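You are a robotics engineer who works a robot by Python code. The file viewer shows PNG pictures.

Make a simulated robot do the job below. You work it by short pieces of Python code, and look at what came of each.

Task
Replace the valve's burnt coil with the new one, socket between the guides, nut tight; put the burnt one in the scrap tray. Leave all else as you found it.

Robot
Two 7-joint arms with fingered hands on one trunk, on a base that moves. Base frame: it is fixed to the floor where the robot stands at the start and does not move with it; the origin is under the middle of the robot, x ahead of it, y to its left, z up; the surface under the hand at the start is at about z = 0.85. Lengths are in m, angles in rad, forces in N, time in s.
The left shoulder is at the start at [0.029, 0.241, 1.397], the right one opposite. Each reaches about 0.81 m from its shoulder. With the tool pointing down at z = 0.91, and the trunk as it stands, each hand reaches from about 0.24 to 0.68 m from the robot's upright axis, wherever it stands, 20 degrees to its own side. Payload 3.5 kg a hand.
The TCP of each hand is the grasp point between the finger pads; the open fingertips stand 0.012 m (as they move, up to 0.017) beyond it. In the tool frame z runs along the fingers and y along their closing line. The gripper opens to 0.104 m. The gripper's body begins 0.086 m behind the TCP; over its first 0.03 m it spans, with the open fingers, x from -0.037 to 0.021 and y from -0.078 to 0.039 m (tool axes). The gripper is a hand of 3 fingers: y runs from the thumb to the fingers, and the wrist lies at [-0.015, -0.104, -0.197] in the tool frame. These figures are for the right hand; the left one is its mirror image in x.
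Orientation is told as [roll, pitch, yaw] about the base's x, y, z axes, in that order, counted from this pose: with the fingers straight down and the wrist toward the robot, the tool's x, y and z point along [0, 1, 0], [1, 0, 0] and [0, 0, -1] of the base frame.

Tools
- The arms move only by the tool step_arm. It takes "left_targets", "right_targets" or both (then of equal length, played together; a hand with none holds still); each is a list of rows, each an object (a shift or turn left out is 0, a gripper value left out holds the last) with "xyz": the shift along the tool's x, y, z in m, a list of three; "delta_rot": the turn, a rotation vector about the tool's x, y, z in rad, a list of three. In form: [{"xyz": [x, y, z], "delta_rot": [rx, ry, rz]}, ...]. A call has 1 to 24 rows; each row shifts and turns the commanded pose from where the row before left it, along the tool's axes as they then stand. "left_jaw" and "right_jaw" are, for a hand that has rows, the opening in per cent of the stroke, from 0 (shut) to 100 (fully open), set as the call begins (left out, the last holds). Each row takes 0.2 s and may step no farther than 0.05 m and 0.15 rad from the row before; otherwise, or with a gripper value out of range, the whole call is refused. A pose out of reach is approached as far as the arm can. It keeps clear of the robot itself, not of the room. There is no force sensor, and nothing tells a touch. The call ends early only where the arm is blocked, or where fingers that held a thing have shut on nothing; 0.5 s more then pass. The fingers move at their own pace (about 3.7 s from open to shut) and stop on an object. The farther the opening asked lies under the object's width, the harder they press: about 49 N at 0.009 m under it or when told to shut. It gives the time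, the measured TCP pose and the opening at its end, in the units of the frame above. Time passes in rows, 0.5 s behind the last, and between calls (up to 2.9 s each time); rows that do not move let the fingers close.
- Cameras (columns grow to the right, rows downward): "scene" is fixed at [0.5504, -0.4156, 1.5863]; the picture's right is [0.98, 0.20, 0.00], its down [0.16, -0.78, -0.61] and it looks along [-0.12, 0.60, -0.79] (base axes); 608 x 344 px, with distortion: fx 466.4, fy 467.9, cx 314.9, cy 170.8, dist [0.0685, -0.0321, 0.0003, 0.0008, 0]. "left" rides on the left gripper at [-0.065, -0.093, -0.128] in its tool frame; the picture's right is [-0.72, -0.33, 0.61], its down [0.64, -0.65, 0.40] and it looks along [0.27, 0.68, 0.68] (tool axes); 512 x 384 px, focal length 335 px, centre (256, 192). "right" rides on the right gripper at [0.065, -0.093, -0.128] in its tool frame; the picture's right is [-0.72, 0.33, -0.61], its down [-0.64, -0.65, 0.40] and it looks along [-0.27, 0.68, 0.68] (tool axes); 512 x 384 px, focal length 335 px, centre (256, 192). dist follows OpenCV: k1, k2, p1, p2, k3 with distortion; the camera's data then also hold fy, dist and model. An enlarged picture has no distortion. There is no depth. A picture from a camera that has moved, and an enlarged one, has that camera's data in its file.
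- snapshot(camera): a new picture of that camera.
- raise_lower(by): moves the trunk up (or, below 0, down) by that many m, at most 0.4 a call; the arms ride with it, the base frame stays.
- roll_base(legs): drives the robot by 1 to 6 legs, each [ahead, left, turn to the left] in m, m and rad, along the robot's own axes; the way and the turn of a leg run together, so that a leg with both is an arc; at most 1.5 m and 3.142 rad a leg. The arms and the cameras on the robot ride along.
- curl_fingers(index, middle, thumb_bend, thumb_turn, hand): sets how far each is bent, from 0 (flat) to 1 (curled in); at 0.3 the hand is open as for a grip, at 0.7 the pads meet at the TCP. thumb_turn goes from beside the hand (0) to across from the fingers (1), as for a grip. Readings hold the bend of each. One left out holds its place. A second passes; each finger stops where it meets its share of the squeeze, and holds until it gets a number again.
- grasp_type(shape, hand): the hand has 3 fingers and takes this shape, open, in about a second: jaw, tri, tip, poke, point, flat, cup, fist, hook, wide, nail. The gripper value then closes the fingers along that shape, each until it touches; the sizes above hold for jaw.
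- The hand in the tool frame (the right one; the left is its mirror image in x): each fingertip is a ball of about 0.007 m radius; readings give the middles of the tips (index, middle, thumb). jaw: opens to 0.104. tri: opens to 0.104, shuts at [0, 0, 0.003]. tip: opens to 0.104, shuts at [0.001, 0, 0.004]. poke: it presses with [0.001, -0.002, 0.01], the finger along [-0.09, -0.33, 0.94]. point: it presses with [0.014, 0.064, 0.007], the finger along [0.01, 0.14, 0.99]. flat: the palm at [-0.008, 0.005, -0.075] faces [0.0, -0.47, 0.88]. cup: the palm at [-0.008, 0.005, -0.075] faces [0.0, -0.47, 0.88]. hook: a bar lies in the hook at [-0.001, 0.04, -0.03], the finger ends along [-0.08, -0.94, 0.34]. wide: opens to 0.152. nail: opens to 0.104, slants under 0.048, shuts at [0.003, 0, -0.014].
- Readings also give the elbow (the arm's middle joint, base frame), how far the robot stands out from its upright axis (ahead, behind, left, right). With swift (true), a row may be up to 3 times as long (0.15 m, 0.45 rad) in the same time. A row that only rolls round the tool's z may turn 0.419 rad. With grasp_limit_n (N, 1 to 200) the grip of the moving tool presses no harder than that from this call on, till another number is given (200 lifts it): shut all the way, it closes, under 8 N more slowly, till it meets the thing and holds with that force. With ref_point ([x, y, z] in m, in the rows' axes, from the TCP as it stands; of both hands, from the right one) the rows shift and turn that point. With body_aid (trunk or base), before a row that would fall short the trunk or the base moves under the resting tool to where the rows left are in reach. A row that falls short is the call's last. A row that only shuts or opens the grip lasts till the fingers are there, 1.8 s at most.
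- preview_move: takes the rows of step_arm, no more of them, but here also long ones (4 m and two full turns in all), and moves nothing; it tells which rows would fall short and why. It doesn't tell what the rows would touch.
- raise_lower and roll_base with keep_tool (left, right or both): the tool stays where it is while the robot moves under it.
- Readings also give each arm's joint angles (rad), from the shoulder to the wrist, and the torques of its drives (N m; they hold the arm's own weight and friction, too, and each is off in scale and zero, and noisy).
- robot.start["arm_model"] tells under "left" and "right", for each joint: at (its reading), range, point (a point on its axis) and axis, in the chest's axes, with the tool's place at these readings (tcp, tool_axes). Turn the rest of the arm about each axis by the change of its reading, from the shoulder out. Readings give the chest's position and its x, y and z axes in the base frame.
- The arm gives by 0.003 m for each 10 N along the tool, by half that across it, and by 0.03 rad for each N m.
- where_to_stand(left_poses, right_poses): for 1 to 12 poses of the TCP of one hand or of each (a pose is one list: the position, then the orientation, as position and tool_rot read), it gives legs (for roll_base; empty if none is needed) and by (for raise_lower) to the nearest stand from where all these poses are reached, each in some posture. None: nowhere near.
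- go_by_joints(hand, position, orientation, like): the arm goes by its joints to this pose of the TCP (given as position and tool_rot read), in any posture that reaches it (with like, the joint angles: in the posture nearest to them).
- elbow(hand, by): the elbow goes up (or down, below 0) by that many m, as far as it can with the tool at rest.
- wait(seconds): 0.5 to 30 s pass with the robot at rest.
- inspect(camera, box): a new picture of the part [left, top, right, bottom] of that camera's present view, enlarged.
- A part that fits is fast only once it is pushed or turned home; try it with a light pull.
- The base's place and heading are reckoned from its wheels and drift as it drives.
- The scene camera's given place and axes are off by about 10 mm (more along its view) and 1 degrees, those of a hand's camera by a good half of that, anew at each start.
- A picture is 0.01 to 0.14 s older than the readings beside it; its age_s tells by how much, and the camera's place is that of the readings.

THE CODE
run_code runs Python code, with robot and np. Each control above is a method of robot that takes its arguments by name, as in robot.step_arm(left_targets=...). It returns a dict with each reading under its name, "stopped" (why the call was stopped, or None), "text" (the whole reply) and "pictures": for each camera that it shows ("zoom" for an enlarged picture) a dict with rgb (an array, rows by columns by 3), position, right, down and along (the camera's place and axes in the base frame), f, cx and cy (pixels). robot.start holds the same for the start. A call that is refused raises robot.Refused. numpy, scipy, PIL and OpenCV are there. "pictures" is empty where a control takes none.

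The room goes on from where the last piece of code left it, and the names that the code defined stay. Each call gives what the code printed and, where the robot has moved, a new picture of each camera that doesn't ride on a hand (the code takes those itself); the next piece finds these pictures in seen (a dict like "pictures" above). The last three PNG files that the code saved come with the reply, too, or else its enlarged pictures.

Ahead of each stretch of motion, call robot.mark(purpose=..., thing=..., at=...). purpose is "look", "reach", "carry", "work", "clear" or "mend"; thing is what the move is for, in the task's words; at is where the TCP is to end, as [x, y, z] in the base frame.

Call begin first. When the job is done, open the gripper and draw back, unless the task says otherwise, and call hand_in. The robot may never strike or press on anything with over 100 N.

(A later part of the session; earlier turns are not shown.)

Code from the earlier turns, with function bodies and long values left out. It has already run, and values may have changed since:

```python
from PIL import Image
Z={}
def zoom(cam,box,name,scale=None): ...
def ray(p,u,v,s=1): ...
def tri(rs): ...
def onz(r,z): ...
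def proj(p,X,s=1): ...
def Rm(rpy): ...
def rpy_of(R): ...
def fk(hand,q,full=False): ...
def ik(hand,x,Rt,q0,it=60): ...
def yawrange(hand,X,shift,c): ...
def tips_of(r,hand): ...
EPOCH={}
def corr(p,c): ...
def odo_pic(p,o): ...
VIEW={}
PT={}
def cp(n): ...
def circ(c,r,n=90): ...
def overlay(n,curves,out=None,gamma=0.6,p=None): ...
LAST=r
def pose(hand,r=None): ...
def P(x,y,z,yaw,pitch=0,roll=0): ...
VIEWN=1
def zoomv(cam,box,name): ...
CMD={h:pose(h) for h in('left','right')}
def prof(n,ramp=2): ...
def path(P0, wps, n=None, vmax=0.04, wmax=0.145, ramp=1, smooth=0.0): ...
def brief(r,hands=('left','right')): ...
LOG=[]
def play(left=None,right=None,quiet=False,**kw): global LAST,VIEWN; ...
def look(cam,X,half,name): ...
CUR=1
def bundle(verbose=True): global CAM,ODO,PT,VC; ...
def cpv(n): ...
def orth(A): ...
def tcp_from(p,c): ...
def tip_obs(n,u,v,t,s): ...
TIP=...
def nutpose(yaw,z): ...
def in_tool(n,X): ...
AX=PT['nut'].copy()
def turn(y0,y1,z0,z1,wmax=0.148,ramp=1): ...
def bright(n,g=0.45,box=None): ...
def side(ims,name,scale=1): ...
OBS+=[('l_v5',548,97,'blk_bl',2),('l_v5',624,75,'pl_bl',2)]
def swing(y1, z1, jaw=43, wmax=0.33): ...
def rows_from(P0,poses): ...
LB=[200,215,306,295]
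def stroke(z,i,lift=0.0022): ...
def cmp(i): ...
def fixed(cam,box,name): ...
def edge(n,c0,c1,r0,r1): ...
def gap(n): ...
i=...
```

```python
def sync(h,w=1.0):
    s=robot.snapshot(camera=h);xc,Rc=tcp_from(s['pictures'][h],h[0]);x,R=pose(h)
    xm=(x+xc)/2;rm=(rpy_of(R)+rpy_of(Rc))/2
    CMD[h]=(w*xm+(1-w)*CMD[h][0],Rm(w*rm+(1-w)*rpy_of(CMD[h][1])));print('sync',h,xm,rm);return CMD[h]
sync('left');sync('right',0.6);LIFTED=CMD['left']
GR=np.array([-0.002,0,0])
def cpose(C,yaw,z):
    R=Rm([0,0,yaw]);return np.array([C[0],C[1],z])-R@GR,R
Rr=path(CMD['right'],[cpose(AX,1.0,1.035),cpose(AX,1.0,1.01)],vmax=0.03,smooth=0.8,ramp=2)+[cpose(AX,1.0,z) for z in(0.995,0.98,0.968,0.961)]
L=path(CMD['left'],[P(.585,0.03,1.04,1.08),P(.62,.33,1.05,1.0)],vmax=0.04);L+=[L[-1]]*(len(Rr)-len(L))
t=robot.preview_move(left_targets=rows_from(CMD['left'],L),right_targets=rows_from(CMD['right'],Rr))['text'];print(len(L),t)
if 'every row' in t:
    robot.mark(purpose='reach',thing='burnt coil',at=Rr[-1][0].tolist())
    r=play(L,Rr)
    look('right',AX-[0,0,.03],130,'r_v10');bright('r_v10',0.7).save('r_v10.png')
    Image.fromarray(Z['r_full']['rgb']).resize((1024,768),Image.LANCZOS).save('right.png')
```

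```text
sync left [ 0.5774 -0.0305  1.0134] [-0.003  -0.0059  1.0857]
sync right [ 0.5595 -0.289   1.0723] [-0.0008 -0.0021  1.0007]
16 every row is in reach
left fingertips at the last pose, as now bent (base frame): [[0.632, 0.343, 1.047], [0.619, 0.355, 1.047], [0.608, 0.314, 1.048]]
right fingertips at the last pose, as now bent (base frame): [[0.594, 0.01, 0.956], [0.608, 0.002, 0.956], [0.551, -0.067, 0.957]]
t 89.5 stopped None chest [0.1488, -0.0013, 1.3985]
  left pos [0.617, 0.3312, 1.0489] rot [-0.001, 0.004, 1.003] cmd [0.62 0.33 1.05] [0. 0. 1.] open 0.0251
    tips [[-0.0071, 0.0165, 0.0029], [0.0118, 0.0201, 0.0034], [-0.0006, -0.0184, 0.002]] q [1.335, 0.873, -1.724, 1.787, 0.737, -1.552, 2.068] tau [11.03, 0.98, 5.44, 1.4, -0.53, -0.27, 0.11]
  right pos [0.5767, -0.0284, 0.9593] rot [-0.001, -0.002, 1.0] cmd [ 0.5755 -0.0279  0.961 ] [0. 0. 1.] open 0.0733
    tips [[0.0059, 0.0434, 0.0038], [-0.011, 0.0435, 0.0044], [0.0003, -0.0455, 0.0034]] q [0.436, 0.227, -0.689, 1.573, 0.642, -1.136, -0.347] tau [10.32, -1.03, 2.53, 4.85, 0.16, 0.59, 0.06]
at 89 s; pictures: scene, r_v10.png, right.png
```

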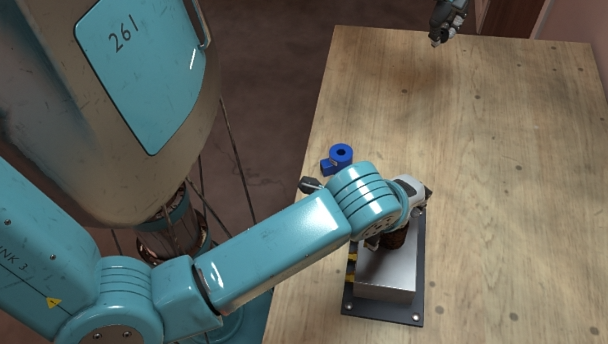

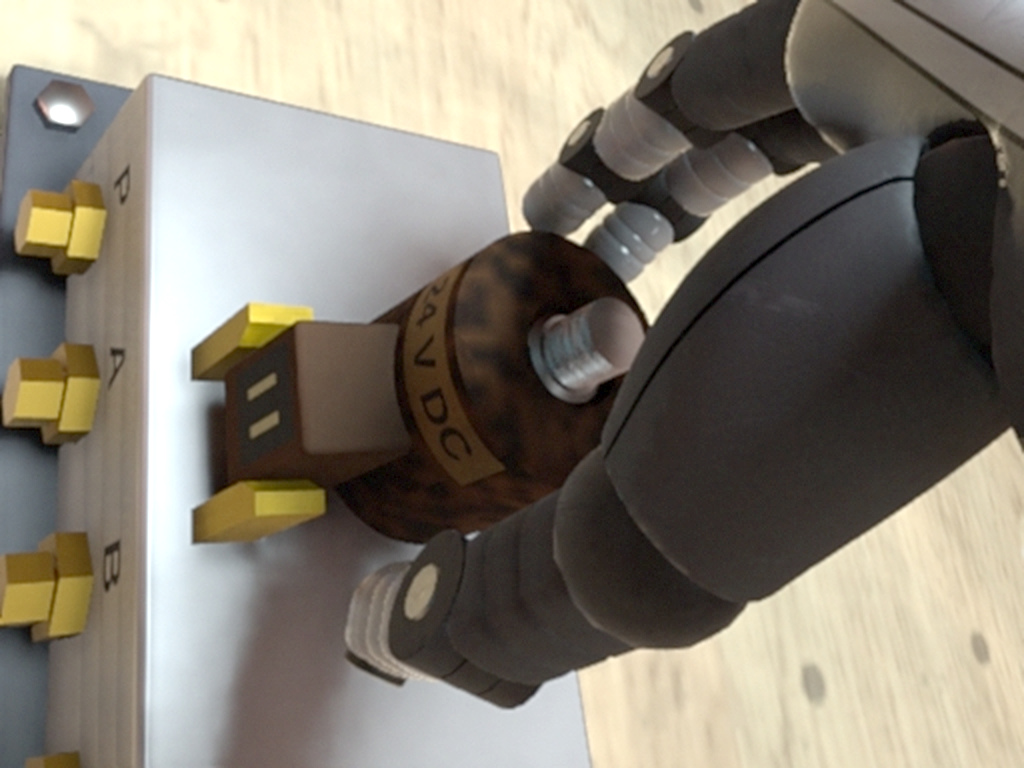

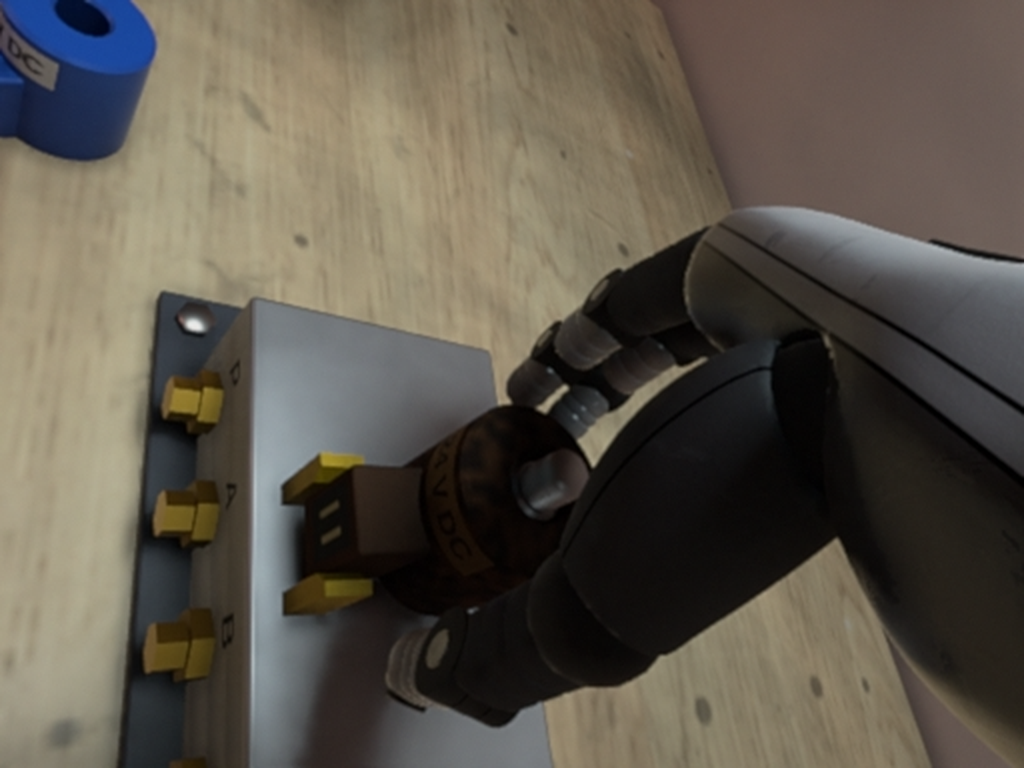

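```python
Z['r_full10']=Z['r_full'];EPOCH['r_full10']=1;VIEW['r_full10']=VIEWN
OBS+=[('r_v10',149,73,'blk_fl',1.5),('r_v10',498,152,'blk_bl',1.5),('r_v10',14,64,'pl_fl',1.5),('r_v10',813,683,'spot3',2),('r_v10',247,303,'guideL_top_front_out',1.5),('r_v10',191,349,'guideL_bot_front_out',1.5),('r_v10',193,543,'guideR_bot_front_out',1.5),('r_v10',254,516,'guideR_top_front_out',2),('r_v10',324,512,'guideR_top_back_out',2),('r_full10',83,14,'new_top',2),
 ('l_v9',553,63,'blk_bl',2.5),('l_v9',630,28,'pl_bl',2.5)]
bundle(['nut','new_top','new_sock_top_L','new_sock_top_R'])
print(in_tool('r_v10',PT['nut']))
fixed('left',LB,'l_park');bright('l_park').save('l_park.png')
r=play(right=[CMD['right']]*2,right_jaw=32,grasp_limit_n=25)
look('right',AX-[0,0,.03],100,'r_v11');bright('r_v11',0.7).save('r_v11.png')
x,R=CMD['right']
robot.mark(purpose='work',thing='burnt coil',at=(x+[0,0,.085]).tolist())
r=play(right=path(CMD['right'],[(x+[0,0,.085],R)],vmax=0.012,ramp=2))
look('right',AX+[0,0,.0],140,'r_v12');bright('r_v12',0.7).save('r_v12.png')
```

```text
cost 3417.6570709238044 n 329 {'s': array([ 0.0134, -0.0223, -0.0202, -0.0032,  0.0114,  0.0038]), 'l': array([-0.0121, -0.0047,  0.0119, -0.0018, -0.0083, -0.0113]), 'r': array([ 0.0239, -0.0263,  0.0276,  0.0067,  0.007 , -0.0001])} odo [-0.0016 -0.0143  0.0208]
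  res ('s_valve', 301, 579, 'guideR_bot_front_out', 1.5) [-2.9129 -0.325 ]
  res ('r_valve', 264, 737, 'guideR_bot_front_out', 1.5) [-2.3859  0.3429]
  res ('s_valve', 337, 259, 'guideL_top_front_out', 1.5) [0.5822 2.1696]
  res ('l_valve', 572, 692, 'guideL_bot_front_out', 1.5) [-0.8334  1.8992]
  res ('r_valve', 13, 552, 'guideL_bot_front_out', 1.5) [1.6446 2.2468]
  res ('s_new', 621, 245, 'new_top', 1.5) [ 2.8798 -1.2403]
  res ('l_all', 951, 164, 'blk_fr', 1.5) [ 0.4136 -3.2248]
  res ('s_all', 753, 481, 'blk_br', 1.5) [-0.1931  2.5177]
  res ('l_all', 693, 34, 'blk_br', 1.5) [-1.8446 -0.6686]
  res ('s_all', 509, 36, 'blk_fl', 1.5) [1.9406 0.8128]
  res ('s_all', 771, 69, 'blk_bl', 1.5) [-0.6445  4.4209]
  res ('l_all', 296, 395, 'blk_bl', 1.5) [ 3.4847 -1.4349]
  res ('s_all', 395, 589, 'pl_fr', 1.5) [-3.9817 -1.5434]
  res ('r_all', 447, 724, 'pl_fr', 1.5) [3.8972 0.1131]
  res ('s_all', 790, 649, 'pl_br', 1.5) [-1.5675 -1.8888]
  res ('l_all', 762, 52, 'pl_br', 1.5) [-2.3709 -1.6571]
  res ('r_all', 742, 389, 'pl_br', 1.5) [ 2.0759 -0.9542]
  res ('l_all', 484, 735, 'pl_fl', 1.5) [-2.7468  0.2081]
  res ('s_all', 805, 87, 'pl_bl', 1.5) [-0.7741  3.8608]
  res ('l_all', 270, 490, 'pl_bl', 1.5) [ 2.0302 -0.4831]
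  res ('s_all', 383, 389, 'spot1', 1.5) [-2.5596 -0.3429]
  res ('s_ltips', 229, 477, 'lt0', 8) [ 0.5749 -2.1957]
  res ('r_full1', 103, 376, 'blk_br', 1.5) [-3.3043  8.4133]
  res ('r_full1', 164, 429, 'pl_br', 1.5) [-2.0669  6.2866]
  res ('l_v2', 444, 424, 'nut', 2) [ 2.3573 -2.366 ]
  res ('l_v2', 448, 212, 'blk_fr', 1.5) [3.4198 2.1118]
  res ('l_v2', 484, 205, 'pl_fr', 1.5) [3.562  0.8534]
  res ('l_v2', 706, 235, 'spot1', 2) [ 1.8383 -1.5776]
  res ('l_v2', 765, 360, 'guideL_bot_front_out', 1.5) [ 1.1873 -2.4875]
  res ('r_v2', 255, 95, 'blk_fl', 1.5) [-1.1391  3.3266]
  res ('r_v2', 624, 701, 'blk_br', 1.5) [ 2.6012 -3.082 ]
  res ('r_v2', 136, 141, 'pl_fl', 1.5) [-1.2366  2.5182]
  res ('r_v2', 34, 560, 'spot1', 2) [1.814  2.2528]
  res ('r_v2', 357, 184, 'sock_top_L', 2.5) [-3.3731 -0.1426]
  res ('r_v2', 285, 392, 'guideR_bot_front_out', 1.5) [-3.1689  2.2029]
  res ('r_v2', 326, 319, 'guideR_top_front_out', 2) [-3.0831  0.178 ]
  res ('r_v2', 380, 337, 'guideR_top_back_out', 2) [-3.2363  0.5706]
  res ('r_full2', 167, 344, 'pl_fr', 1.5) [3.0232 0.1424]
  res ('r_full2', 384, 377, 'pl_br', 1.5) [3.2404 0.0098]
  res ('r_full2', 409, 348, 'spot3', 1.5) [ 22.6671 -18.3918]
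  res ('l_full2', 546, 732, 'spot3', 1.5) [-15.178    5.4716]
  res ('s_all', 866, 570, 'spot3', 2) [ 16.803  -22.0511]
  res ('r_full1', 137, 362, 'spot3', 1.5) [  7.3295 -17.8323]
  res ('l_v4', 593, 92, 'pl_fr', 2) [ 1.9279 -0.1417]
  res ('l_v4', 893, 121, 'spot1', 2) [ 1.8811 -0.404 ]
  res ('l_v5', 548, 97, 'blk_bl', 2) [0.8011 1.9593]
  res ('l_v5', 624, 75, 'pl_bl', 2) [-1.7124 -1.8952]
  res ('r_v10', 149, 73, 'blk_fl', 1.5) [-0.9472 -3.4875]
  res ('r_v10', 498, 152, 'blk_bl', 1.5) [ 6.8532 -9.7241]
  res ('r_v10', 813, 683, 'spot3', 2) [-44.2852  28.7151]
  res ('r_v10', 247, 303, 'guideL_top_front_out', 1.5) [ 1.1917 -5.3486]
  res ('r_v10', 191, 349, 'guideL_bot_front_out', 1.5) [ 3.9648 -1.5089]
  res ('r_v10', 193, 543, 'guideR_bot_front_out', 1.5) [7.9027 1.9154]
  res ('r_v10', 254, 516, 'guideR_top_front_out', 2) [ 5.1154 -0.1443]
  res ('r_v10', 324, 512, 'guideR_top_back_out', 2) [ 6.523  -1.5776]
  res ('r_full10', 83, 14, 'new_top', 2) [-8.4306  2.3153]
  res ('l_v9', 630, 28, 'pl_bl', 2.5) [-1.7028 -2.0124]
  res ('l_v2', 311, 208, array([ 0.5565, -0.0509,  1.0201]), 5) [0.3238 2.0033]
  res ('l_v2', 244, 263, array([ 0.5696, -0.0598,  1.0191]), 5) [1.9475 1.1956]
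new_sock_top_L [0.4243 0.1403 0.8779] [0.0008 0.0009 0.0013]
new_sock_top_R [0.4355 0.1222 0.8789] [0.0007 0.0008 0.0013]
new_top [0.4633 0.1527 0.8999] [0.0007 0.0008 0.0011]
nut [ 0.5763 -0.0287  0.9884] [0.0005 0.0005 0.0007]
tcp [ 0.5746 -0.0297  0.9552] [0.0227 0.0037 0.9872]
[-0.      0.0016 -0.0333]
t 91.2 stopped None chest [0.149, -0.0011, 1.3985]
  right pos [0.576, -0.0282, 0.9599] rot [-0.002, -0.005, 1.001] cmd [ 0.5755 -0.0279  0.961 ] [0. 0. 1.] open 0.0354
    tips [[0.0072, 0.025, 0.004], [-0.0111, 0.0256, 0.0046], [-0.0001, -0.028, 0.0027]] q [0.436, 0.227, -0.689, 1.573, 0.642, -1.133, -0.347] tau [8.96, 0.42, 2.68, 4.35, -0.04, 0.13, 0.05]
t 93.7 stopped None chest [0.1489, -0.0013, 1.3985]
  right pos [0.5752, -0.0303, 1.0437] rot [-0.002, -0.003, 1.001] cmd [ 0.5755 -0.0279  1.046 ] [0. 0. 1.] open 0.0362
    tips [[0.0064, 0.0239, 0.0034], [-0.0111, 0.0256, 0.0046], [-0.0005, -0.0287, 0.0036]] q [0.525, 0.244, -0.656, 1.775, 0.675, -1.368, -0.22] tau [12.06, -1.31, 3.45, 5.16, 0.27, 0.79, 0.07]
at 94 s; pictures: scene, l_park.png, r_v11.png, r_v12.png
```

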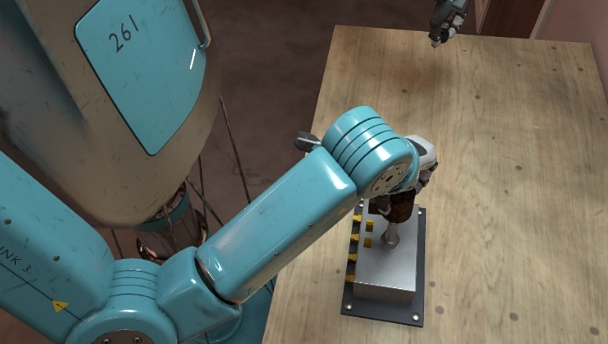

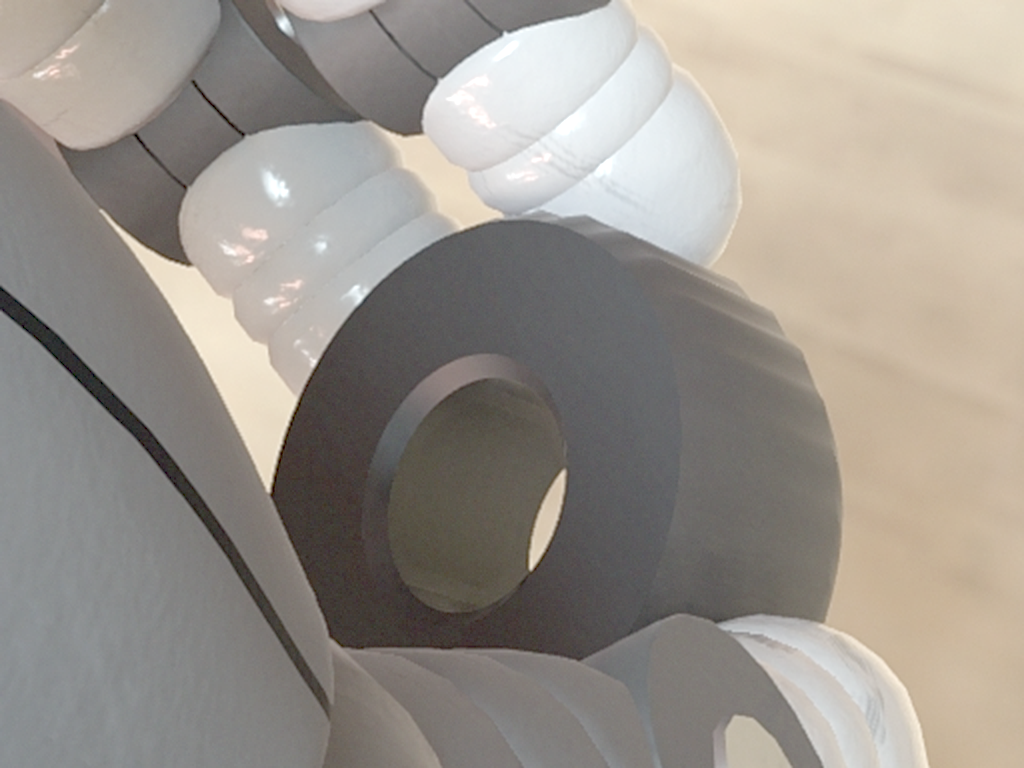

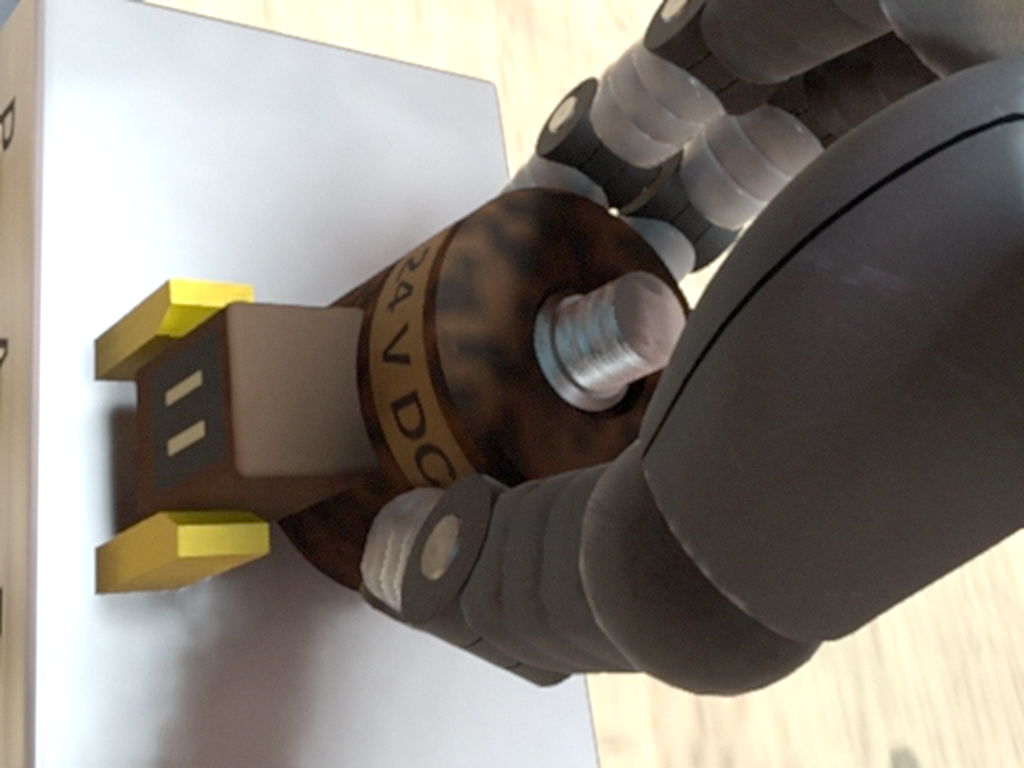

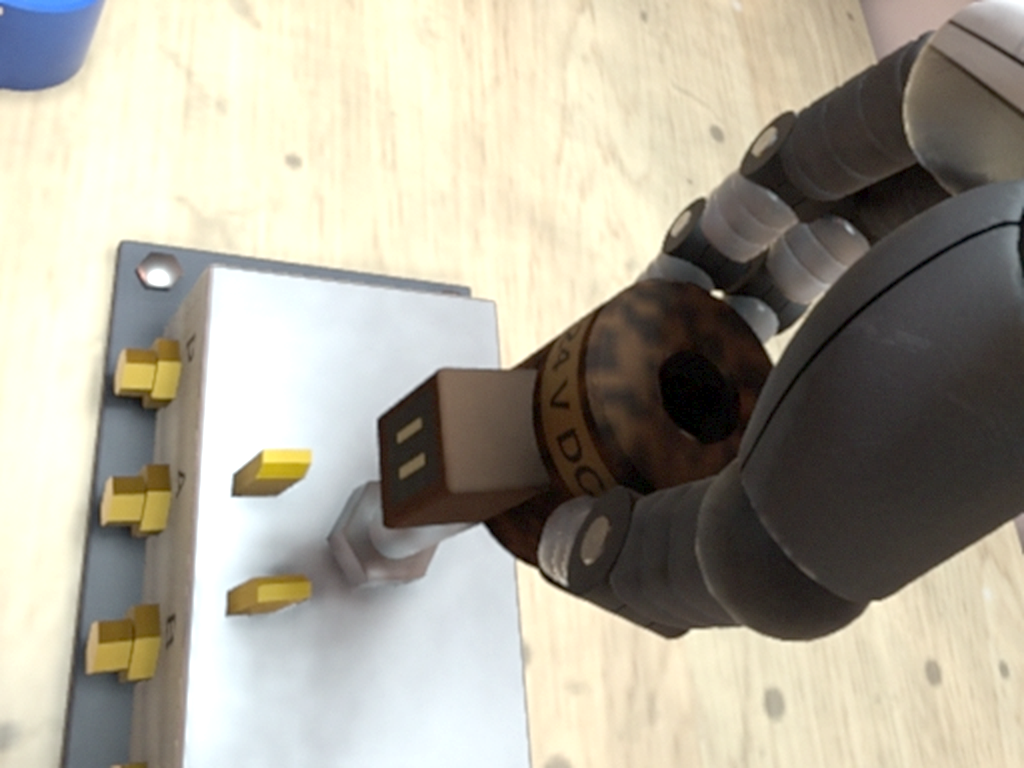

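```python
OBS=[o for o in OBS if not(o[0]=='r_v10' and o[3]=='spot3')]
OBS+=[('r_v12',211,264,'blk_fl',1.5),('r_v12',495,301,'blk_bl',1.5),('r_v12',121,240,'pl_fl',1.5),('r_v12',470,287,'pl_bl',1.5),('r_v12',263,450,'guideL_top_front_out',1.5),('r_v12',226,616,'guideR_bot_front_out',1.5)]
bundle(['nut','new_top','new_sock_top_L','new_sock_top_R'])
print(in_tool('r_v10',PT['nut']),in_tool('r_v12',PT['nut']))
fixed('left',LB,'l_park2')
for l in LOG[-6:]:print(l['clock'],l['left_fingertips'],l['left_opening'],l['left_bend'])
side([bright(n,0.5,(200,50,900,768)) for n in('l_s8','l_park','l_park2')],'cmp',0.7)
```

```text
cost 43.790584189890325 n 345 {'s': array([-0.002 , -0.0218,  0.0084, -0.0011, -0.0018,  0.0002]), 'l': array([ 0.0026,  0.0072, -0.0027, -0.0042, -0.0041, -0.0068]), 'r': array([ 0.0033,  0.001 ,  0.003 ,  0.001 ,  0.0024, -0.0069])} odo [ 0.0008 -0.0005 -0.0007]
  res ('r_full2', 384, 377, 'pl_br', 1.5) [0.3936 2.1748]
new_sock_top_L [0.4277 0.1398 0.8784] [0.0008 0.0009 0.0013]
new_sock_top_R [0.4385 0.1217 0.8792] [0.0007 0.0008 0.0013]
new_top [0.4667 0.1518 0.8992] [0.0007 0.0008 0.0011]
nut [ 0.5774 -0.0289  0.9875] [0.0005 0.0005 0.0007]
tcp [ 0.5765 -0.0287  0.9599] [-0.0007 -0.0017  1.001 ]
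tcp [ 0.5759 -0.0288  1.0437] [-0.0035 -0.0033  1.0013]
[-0.0009  0.0004 -0.0276] [-0.0011  0.0006  0.0562]
78.4 [[-0.0065, 0.0291, 0.0036], [0.0111, 0.0291, 0.0042], [0.0, -0.0309, 0.0028]] 0.045 [0.53, 0.53, 0.52, 1.0]
84.3 [[-0.0077, 0.0181, 0.0038], [0.0106, 0.0196, 0.0029], [-0.0019, -0.0189, 0.0035]] 0.0248 [0.61, 0.6, 0.6, 1.0]
85.7 [[-0.0063, 0.0179, 0.0024], [0.0118, 0.0201, 0.0034], [-0.0006, -0.0184, 0.002]] 0.0251 [0.63, 0.6, 0.6, 1.0]
89.5 [[-0.0071, 0.0165, 0.0029], [0.0118, 0.0201, 0.0034], [-0.0006, -0.0184, 0.002]] 0.0251 [0.63, 0.6, 0.6, 1.0]
91.2 [[-0.0071, 0.0165, 0.0029], [0.0118, 0.0201, 0.0034], [-0.0006, -0.0184, 0.002]] 0.0251 [0.63, 0.6, 0.6, 1.0]
93.7 [[-0.0061, 0.0183, 0.0031], [0.0111, 0.0194, 0.0028], [-0.0006, -0.0184, 0.002]] 0.0251 [0.63, 0.6, 0.6, 1.0]
at 94 s; pictures: cmp.png
```

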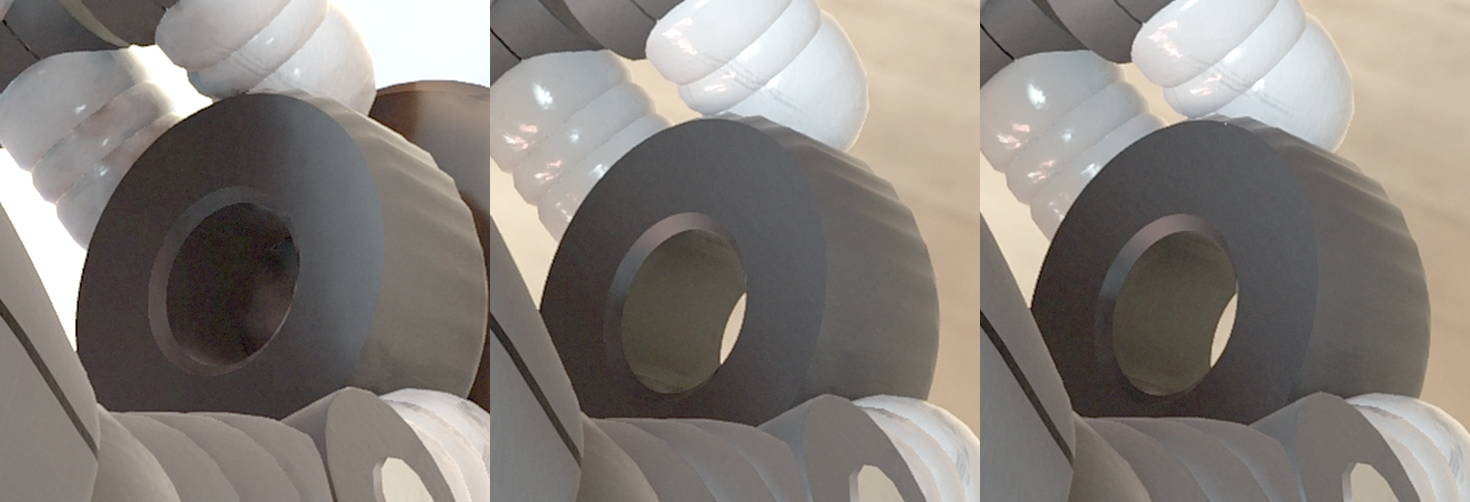

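```python
def cpo(n):
    p=cpv(n);return odo_pic(p,ODO) if n[0]!='s' and EPOCH.get(n,0)!=CUR else p
def ry(n,u,v):return ray(cpo(n),u,v,2)
print('far right rim',tri([ry('r_tray',680,630),ry('r_full1',527,738)]))
print('floor corner',onz(ry('r_tray',570,648),0.853))
for z in(0.875,0.885):
    print(z)
    for uv in [(680,630),(537,430),(645,767),(160,635),(265,767)]:print(' r',uv,onz(ry('r_tray',*uv),z))
    for uv in [(343,236),(415,305),(368,410)]:print(' l',uv,onz(ry('l_full2',*uv),z))
for uv in [(360,423),(310,397)]:print(' l base',uv,onz(ry('l_full2',*uv),0.85))
print(onz(ry('r_tray',115,700),0.85),onz(ry('r_tray',165,767),0.85))
Image.fromarray(Z['l_full2']['rgb']).crop((130,100,250,230)).resize((960,1040),Image.BICUBIC).save('t.png')
```

```text
far right rim (array([ 0.485, -0.285,  1.076]), [0.0597, 0.0597])
floor corner [ 0.5597 -0.5378  0.853 ]
0.875
 r (680, 630) [ 0.573  -0.5566  0.875 ]
 r (537, 430) [ 0.5957 -0.4886  0.875 ]
 r (645, 767) [ 0.5316 -0.5486  0.875 ]
 r (160, 635) [ 0.4847 -0.387   0.875 ]
 r (265, 767) [ 0.4739 -0.425   0.875 ]
 l (343, 236) [ 0.4349 -0.5258  0.875 ]
 l (415, 305) [ 0.4826 -0.355   0.875 ]
 l (368, 410) [ 0.5716 -0.3422  0.875 ]
0.885
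 r (680, 630) [ 0.5661 -0.5447  0.885 ]
 r (537, 430) [ 0.5882 -0.4788  0.885 ]
 r (645, 767) [ 0.526 -0.537  0.885]
 r (160, 635) [ 0.4804 -0.3802  0.885 ]
 r (265, 767) [ 0.47  -0.417  0.885]
 l (343, 236) [ 0.4395 -0.5043  0.885 ]
 l (415, 305) [ 0.4856 -0.3395  0.885 ]
 l (368, 410) [ 0.5714 -0.3272  0.885 ]
 l base (360, 423) [ 0.5844 -0.3811  0.85  ]
 l base (310, 397) [ 0.5866 -0.4735  0.85  ]
[ 0.4766 -0.3976  0.85  ] [ 0.4705 -0.4166  0.85  ]
at 94 s; pictures: t.png
```

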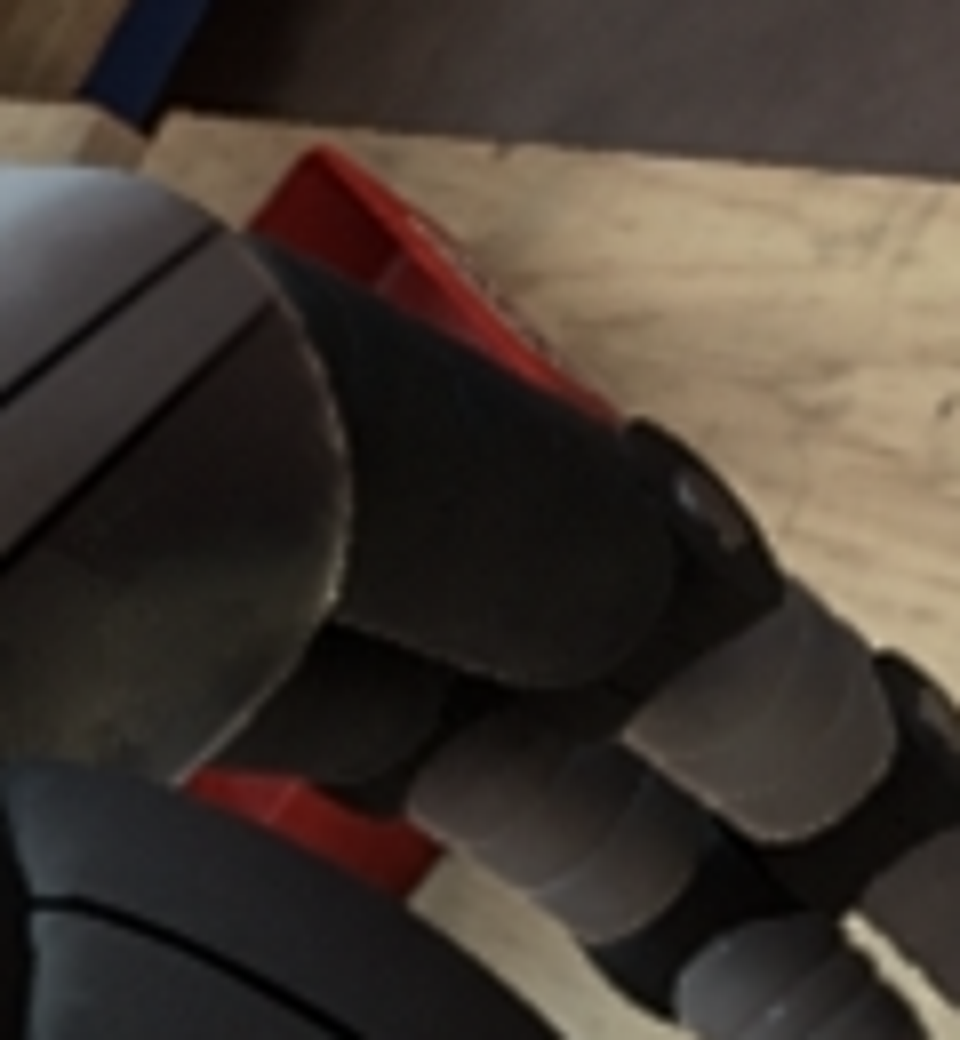

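```python
sync('right')
TR=np.array([0.53,-0.445])
ps=path(CMD['right'],[P(.565,-.12,1.045,0.97),P(.533,-.42,1.0,0.82),cpose(TR,0.8,0.945)],vmax=0.04,smooth=1.0,ramp=2)
t=robot.preview_move(right_targets=rows_from(CMD['right'],ps+[cpose(TR,0.8,0.889)]))['text'];print(len(ps),t)
if 'every row' in t:
    robot.mark(purpose='carry',thing='burnt coil',at=cpose(TR,0.8,0.889)[0].tolist())
    r=play(right=ps)
    s=robot.snapshot(camera='right');Z['r_f13']=s['pictures']['right'];EPOCH['r_f13']=1;VIEW['r_f13']=VIEWN
    cs=np.array([[.4395,-.505,.885],[.566,-.547,.885],[.615,-.39,.885],[.487,-.345,.885],[.4395,-.505,.885]])
    overlay('r_f13',[np.vstack([np.linspace(a,b,30) for a,b in zip(cs,cs[1:])]),circ([*TR,0.853],0.0233)],gamma=0.8)
    print(r['left_fingertips'],r['left_opening'])
```

```text
sync right [ 0.5755 -0.0295  1.0435] [-0.0027 -0.0031  1.0013]
14 every row is in reach
right fingertips at the last pose, as now bent (base frame): [[0.539, -0.421, 0.887], [0.553, -0.433, 0.887], [0.507, -0.464, 0.888]]
t 97.0 stopped None chest [0.1484, -0.0013, 1.3975]
  right pos [0.5286, -0.4429, 0.9484] rot [0.0, 0.003, 0.804] cmd [ 0.5286 -0.4436  0.945 ] [0.  0.  0.8] open 0.0363
    tips [[0.006, 0.0241, 0.0044], [-0.0108, 0.024, 0.0041], [0.0012, -0.0288, 0.0028]] q [0.033, 0.845, 0.003, 1.377, 1.429, -1.115, -1.124] tau [6.58, 10.57, 4.77, 3.87, 0.62, 0.39, 0.12]
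[[-0.0064, 0.017, 0.0029], [0.0105, 0.0208, 0.0026], [-0.0006, -0.0184, 0.002]] 0.0251
at 97 s; pictures: scene, r_f13_o.png
```

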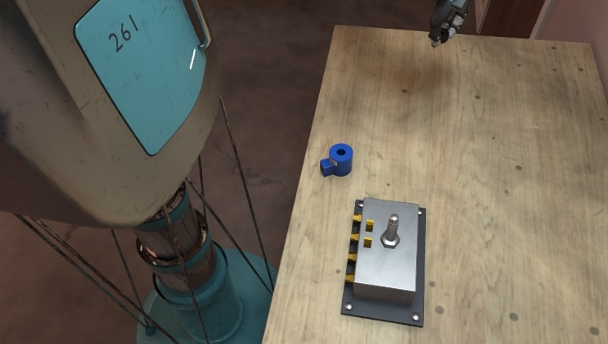

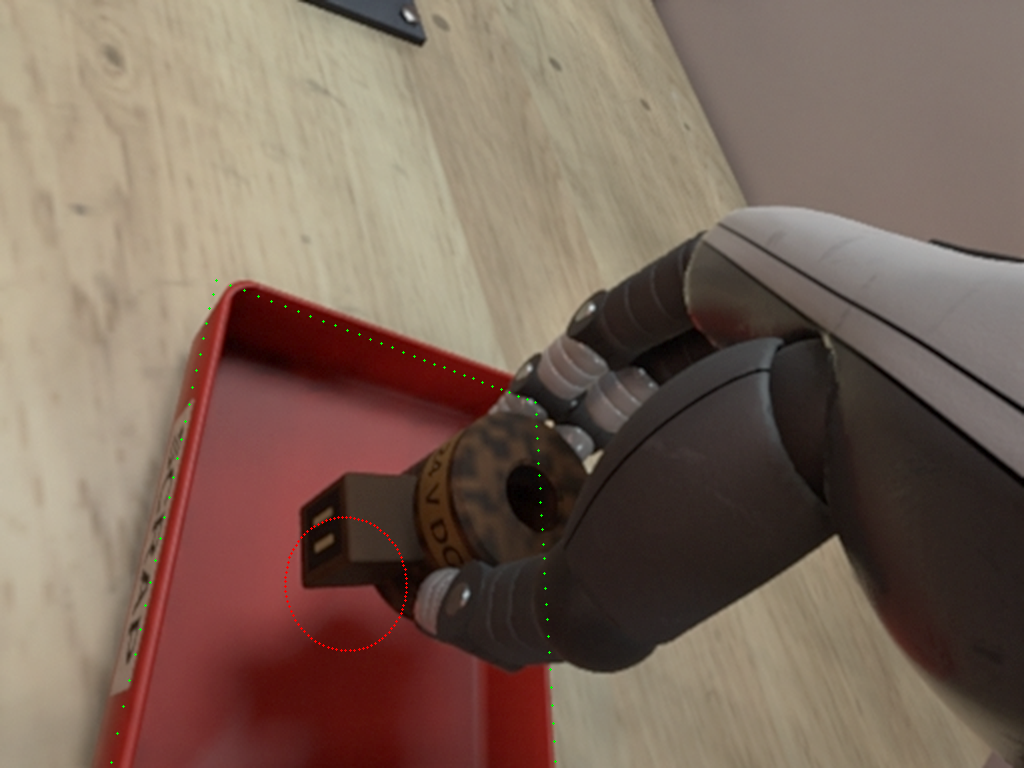

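```python
zoom('scene',[350,200,430,260],'s_stem',2)
sync('right');TR=np.array([0.533,-0.446])
r=play(right=path(CMD['right'],[cpose(TR,0.8,0.8882)],vmax=0.016,ramp=2))
look('right',[*TR,0.87],130,'r_v14');print(tcp_from(Z['r_v14'],'r')[0])
```

```text
s_stem (346, 608, 3) {'position': array([ 0.5504, -0.4156,  1.5863]), 'right': array([0.9804, 0.1969, 0.    ]), 'down': array([ 0.1562, -0.7777, -0.6089]), 'along': array([-0.1199,  0.597 , -0.7933]), 'f': np.float64(2701.5), 'cx': np.float64(-129.1), 'cy': np.float64(-167.7), 'age_s': np.float64(0.1)}
sync right [ 0.5284 -0.4433  0.9478] [0.0003 0.0023 0.8046]
t 98.8 stopped None chest [0.1482, -0.0009, 1.3975]
  right pos [0.5327, -0.445, 0.8899] rot [-0.001, -0.002, 0.797] cmd [ 0.5316 -0.4446  0.8882] [0.  0.  0.8] open 0.0362
    tips [[0.0067, 0.0258, 0.0033], [-0.0108, 0.024, 0.0041], [0.0, -0.0296, 0.0029]] q [0.126, 0.738, -0.056, 1.136, 1.415, -1.058, -1.306] tau [4.94, 9.3, 2.97, 2.71, -0.02, 0.05, 0.05]
[ 0.532  -0.4432  0.8902]
at 99 s; pictures: scene, s_stem.png, r_v14.png
```

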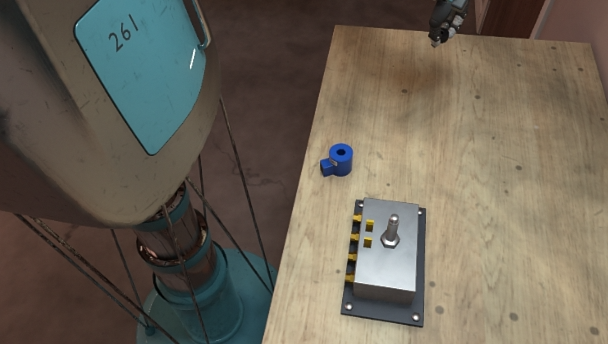

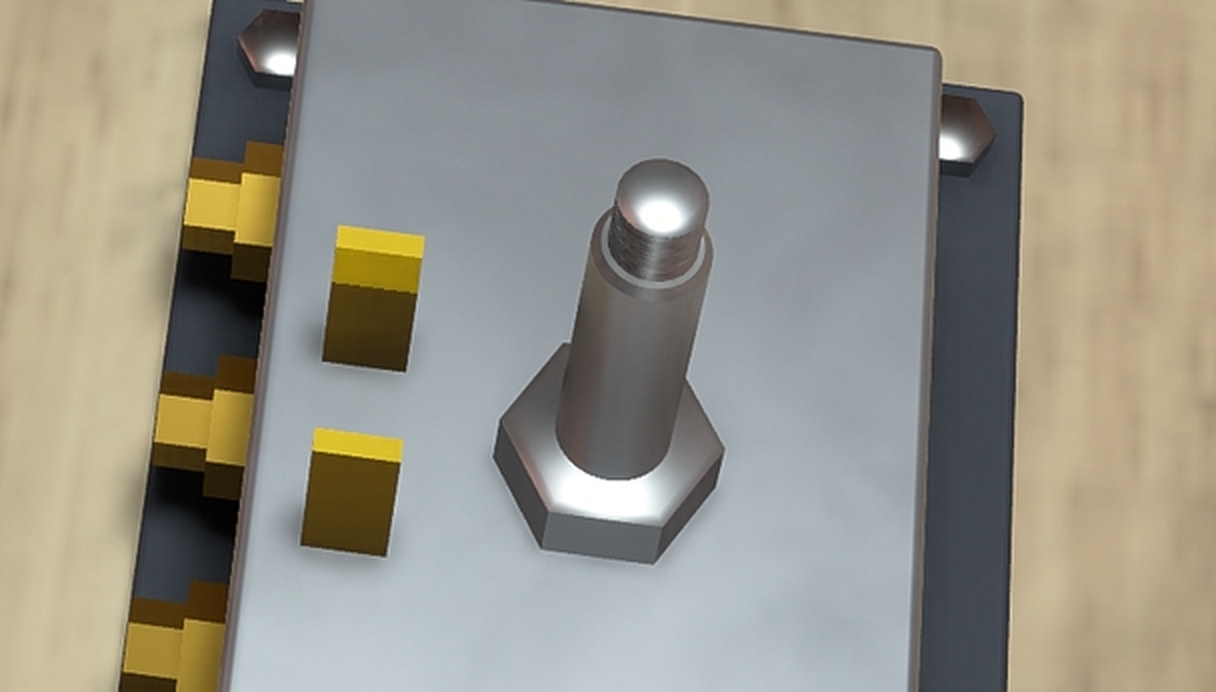

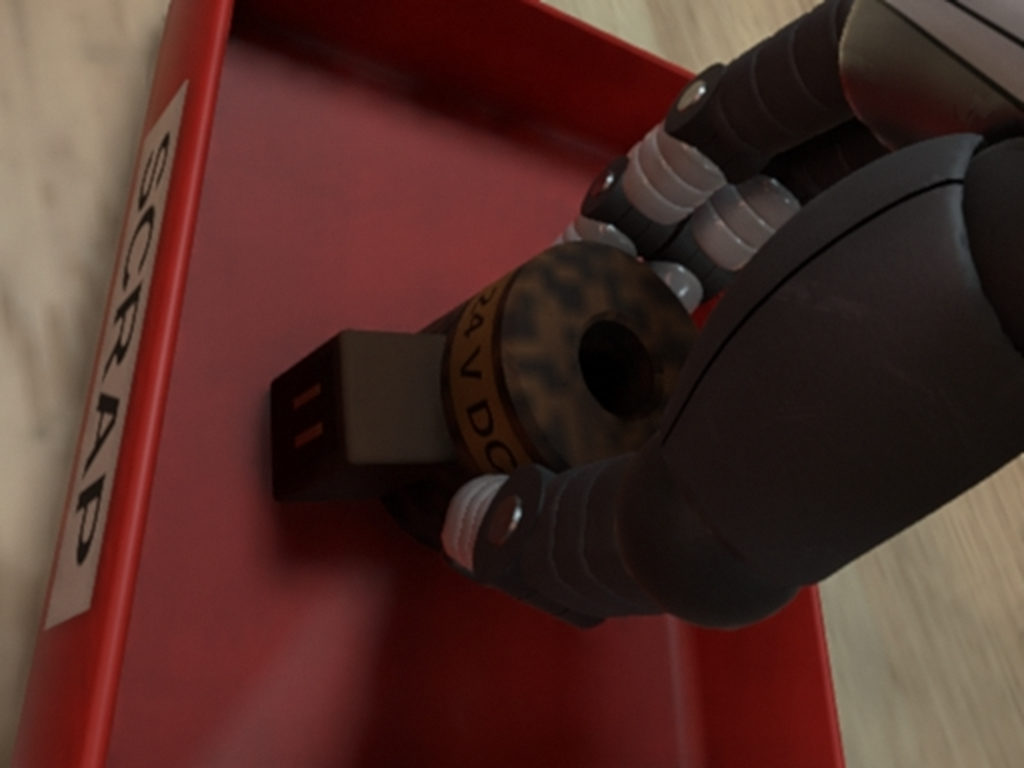

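```python
NC=PT['new_top'].copy()
m=(PT['new_sock_top_L']+PT['new_sock_top_R'])/2;e=PT['new_sock_top_L']-PT['new_sock_top_R']
ny=np.arctan2(*(NC-m)[1::-1]);print('new yaw',ny,np.arctan2(-e[0],e[1]))
g=(PT['guideL_top_front_out']+PT['guideR_top_front_out'])/2;vy=np.arctan2(*(PT['nut']-g)[1::-1]);e=PT['blk_fl']-PT['blk_fr'];print('valve yaw',vy,np.arctan2(-e[0],e[1]))
PY=1.0+ny-vy
up=[CMD['right'],cpose(TR,0.8,0.90),cpose(TR,0.8,0.925)]
ps=path(up[-1],[P(.525,-.42,.965,0.83),P(.48,-.10,.995,1.2),P(.467,.13,.97,PY),cpose(NC,PY,0.94),cpose(NC,PY,0.928)],vmax=0.042,smooth=0.7,ramp=1)
t=robot.preview_move(right_targets=rows_from(CMD['right'],up+ps+[cpose(NC,PY,0.885)]))['text'];print(len(up+ps),t)
if 'every row' in t:
    robot.mark(purpose='clear',thing='burnt coil',at=up[-1][0].tolist())
    r=play(right=up[:1],right_jaw=68)
    robot.mark(purpose='reach',thing='new coil',at=cpose(NC,PY,0.885)[0].tolist())
    r=play(right=up[1:]+ps)
    look('right',NC-[0,0,.01],110,'r_v15')
    overlay('r_v15',[circ(NC,0.0095),circ(NC-[0,0,.0015],0.0232),np.array([PT['new_sock_top_L'],PT['new_sock_top_R'],PT['new_sock_bot_R']])],gamma=0.8)
    print(r['left_fingertips'],r['left_opening'])
```

```text
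new yaw 0.5601416866464668 0.541874057422673
valve yaw 0.04204206425513428 0.03735792639941727
20 every row is in reach
right fingertips at the last pose, as now bent (base frame): [[0.462, 0.177, 0.881], [0.479, 0.175, 0.881], [0.465, 0.123, 0.882]]
t 100.1 stopped None chest [0.1482, -0.0011, 1.3974]
  right pos [0.5307, -0.4468, 0.8892] rot [0.001, 0.0, 0.796] cmd [ 0.5316 -0.4446  0.8882] [0.  0.  0.8] open 0.0707
    tips [[0.0063, 0.0416, 0.0037], [-0.0114, 0.0423, 0.004], [-0.0007, -0.0445, 0.0027]] q [0.126, 0.737, -0.058, 1.131, 1.414, -1.056, -1.309] tau [6.77, 9.19, 3.51, 3.36, 0.46, 0.11, 0.06]
t 104.4 stopped None chest [0.1482, -0.0012, 1.3978]
  right pos [0.4676, 0.1524, 0.9279] rot [0.002, 0.001, 1.513] cmd [0.4647 0.1519 0.928 ] [0.     0.     1.5181] open 0.071
    tips [[0.0063, 0.0416, 0.0037], [-0.0114, 0.0423, 0.004], [-0.0007, -0.0445, 0.0027]] q [0.571, -0.079, -1.127, 1.26, 0.763, -1.004, -0.524] tau [8.69, -4.45, 2.73, 4.82, 0.34, 0.61, 0.02]
[[-0.0064, 0.017, 0.0029], [0.0106, 0.0204, 0.0027], [-0.0018, -0.0191, 0.0023]] 0.0251
at 104 s; pictures: scene, r_v15.png, r_v15_o.png
```

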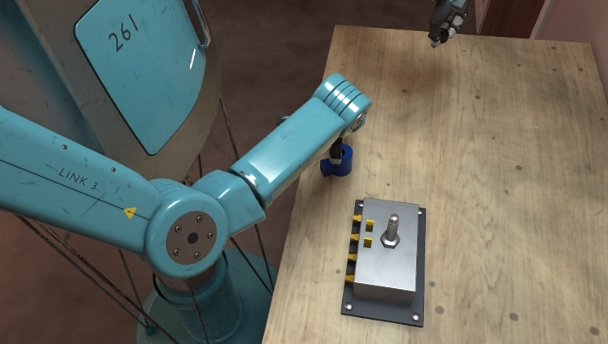

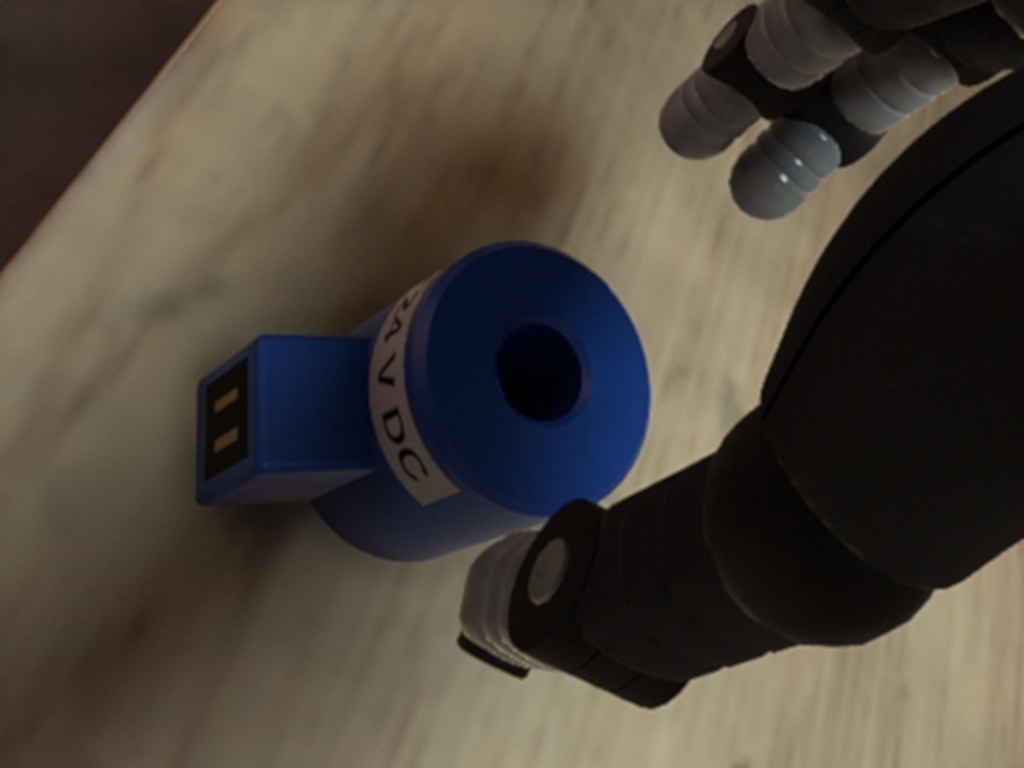

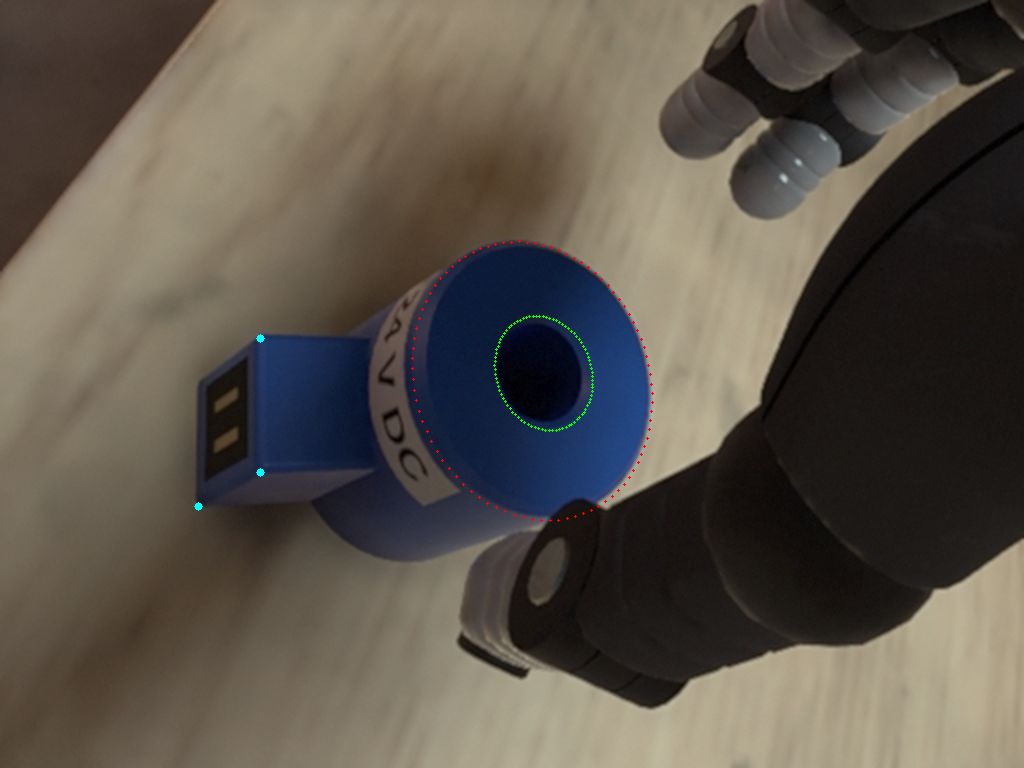

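```python
OBS+=[('r_v15',543,371,'new_top',2),('r_v15',260,337,'new_sock_top_L',2.5),('r_v15',259,470,'new_sock_top_R',2.5),('r_v15',198,504,'new_sock_bot_R',2.5)]
TIP+=[tip_obs('r_v15',697,121,LAST['right_fingertips'][0],5),tip_obs('r_v15',768,181,LAST['right_fingertips'][1],5)]
bundle(['nut','new_top']);NC=PT['new_top'].copy();AX=PT['nut'].copy()
print(in_tool('r_v15',NC))
sync('right');GR=np.array([-0.003,0,0])
r=play(right=path(CMD['right'],[cpose(NC,PY,0.885)],vmax=0.016))
r=play(right=[CMD['right']]*2,right_jaw=32,grasp_limit_n=25)
RC=[135,170,335,320]
fixed('right',RC,'r_g0');print(tcp_from(Z['r_g0'],'r')[0]);GRIP0=LAST
sync('right')
x,R=CMD['right']
ps=path(CMD['right'],[(x+[0,0,.04],R),P(.49,.11,1.0,1.4),P(.555,.005,1.048,1.08),cpose(AX,1.0,1.04)],vmax=0.03,smooth=0.8,ramp=2)
t=robot.preview_move(right_targets=rows_from(CMD['right'],ps))['text'];print(len(ps),t)
if 'every row' in t and 0.03<r['right_opening']<0.048:
    robot.mark(purpose='carry',thing='new coil',at=cpose(AX,1.0,0.959)[0].tolist())
    r=play(right=ps)
    fixed('right',RC,'r_g1')
    for n in('r_g0','r_g1'):bright(n,0.7).save(n+'.png')
    look('right',AX,140,'r_v16');bright('r_v16',0.7).save('r_v16.png')
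```

```text
cost 44.210927307015005 n 363 {'s': array([-0.0022, -0.0218,  0.0084, -0.0011, -0.002 , -0.    ]), 'l': array([ 0.0025,  0.0072, -0.0026, -0.0042, -0.0041, -0.0068]), 'r': array([ 0.003 ,  0.0009,  0.0027,  0.001 ,  0.0023, -0.007 ])} odo [ 0.0007 -0.0005 -0.0007]
  res ('r_full2', 384, 377, 'pl_br', 1.5) [0.3656 2.1756]
new_top [0.4667 0.152  0.899 ] [0.0006 0.0007 0.001 ]
nut [ 0.5774 -0.0288  0.9875] [0.0005 0.0004 0.0006]
tcp [0.468  0.1531 0.9282] [ 0.001  -0.0009  1.5148]
[ 0.0012 -0.0012  0.0292]
sync right [0.4677 0.1528 0.928 ] [0.0015 0.     1.5139]
t 105.6 stopped None chest [0.1481, -0.0004, 1.3992]
  right pos [0.4618, 0.1513, 0.8844] rot [0.002, -0.001, 1.513] cmd [0.4637 0.1521 0.885 ] [0.     0.     1.5181] open 0.071
    tips [[0.0063, 0.0416, 0.0037], [-0.0114, 0.0423, 0.004], [-0.0007, -0.0445, 0.0027]] q [0.648, -0.066, -1.333, 1.107, 0.908, -0.785, -0.511] tau [8.99, -4.87, 3.24, 3.82, 0.17, 0.44, 0.02]
t 107.4 stopped None chest [0.1481, -0.0003, 1.3992]
  right pos [0.4617, 0.1515, 0.8846] rot [0.002, -0.001, 1.513] cmd [0.4637 0.1521 0.885 ] [0.     0.     1.5181] open 0.0354
    tips [[0.0065, 0.0255, 0.0041], [-0.0119, 0.0253, 0.004], [-0.0005, -0.0294, 0.0028]] q [0.648, -0.066, -1.332, 1.107, 0.908, -0.785, -0.511] tau [9.84, -4.85, 2.97, 3.81, 0.19, 0.48, 0.08]
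[0.4623 0.1514 0.8852]
sync right [0.462  0.1515 0.8849] [ 0.0016 -0.0013  1.5139]
13 every row is in reach
right fingertips at the last pose, as now bent (base frame): [[0.585, -0.003, 1.036], [0.6, -0.012, 1.036], [0.561, -0.052, 1.037]]
t 110.4 stopped None chest [0.1484, -0.0005, 1.3989]
  right pos [0.575, -0.0272, 1.0401] rot [-0.001, -0.003, 1.004] cmd [ 0.5749 -0.0272  1.04  ] [0. 0. 1.] open 0.036
    tips [[0.0057, 0.0242, 0.0042], [-0.0097, 0.0254, 0.0041], [-0.0005, -0.0294, 0.0028]] q [0.784, 0.456, -1.047, 1.761, 0.853, -1.115, 0.038] tau [13.01, 0.27, 5.48, 3.99, -0.07, 0.86, 0.09]
at 110 s; pictures: scene, r_g0.png, r_g1.png, r_v16.png
```

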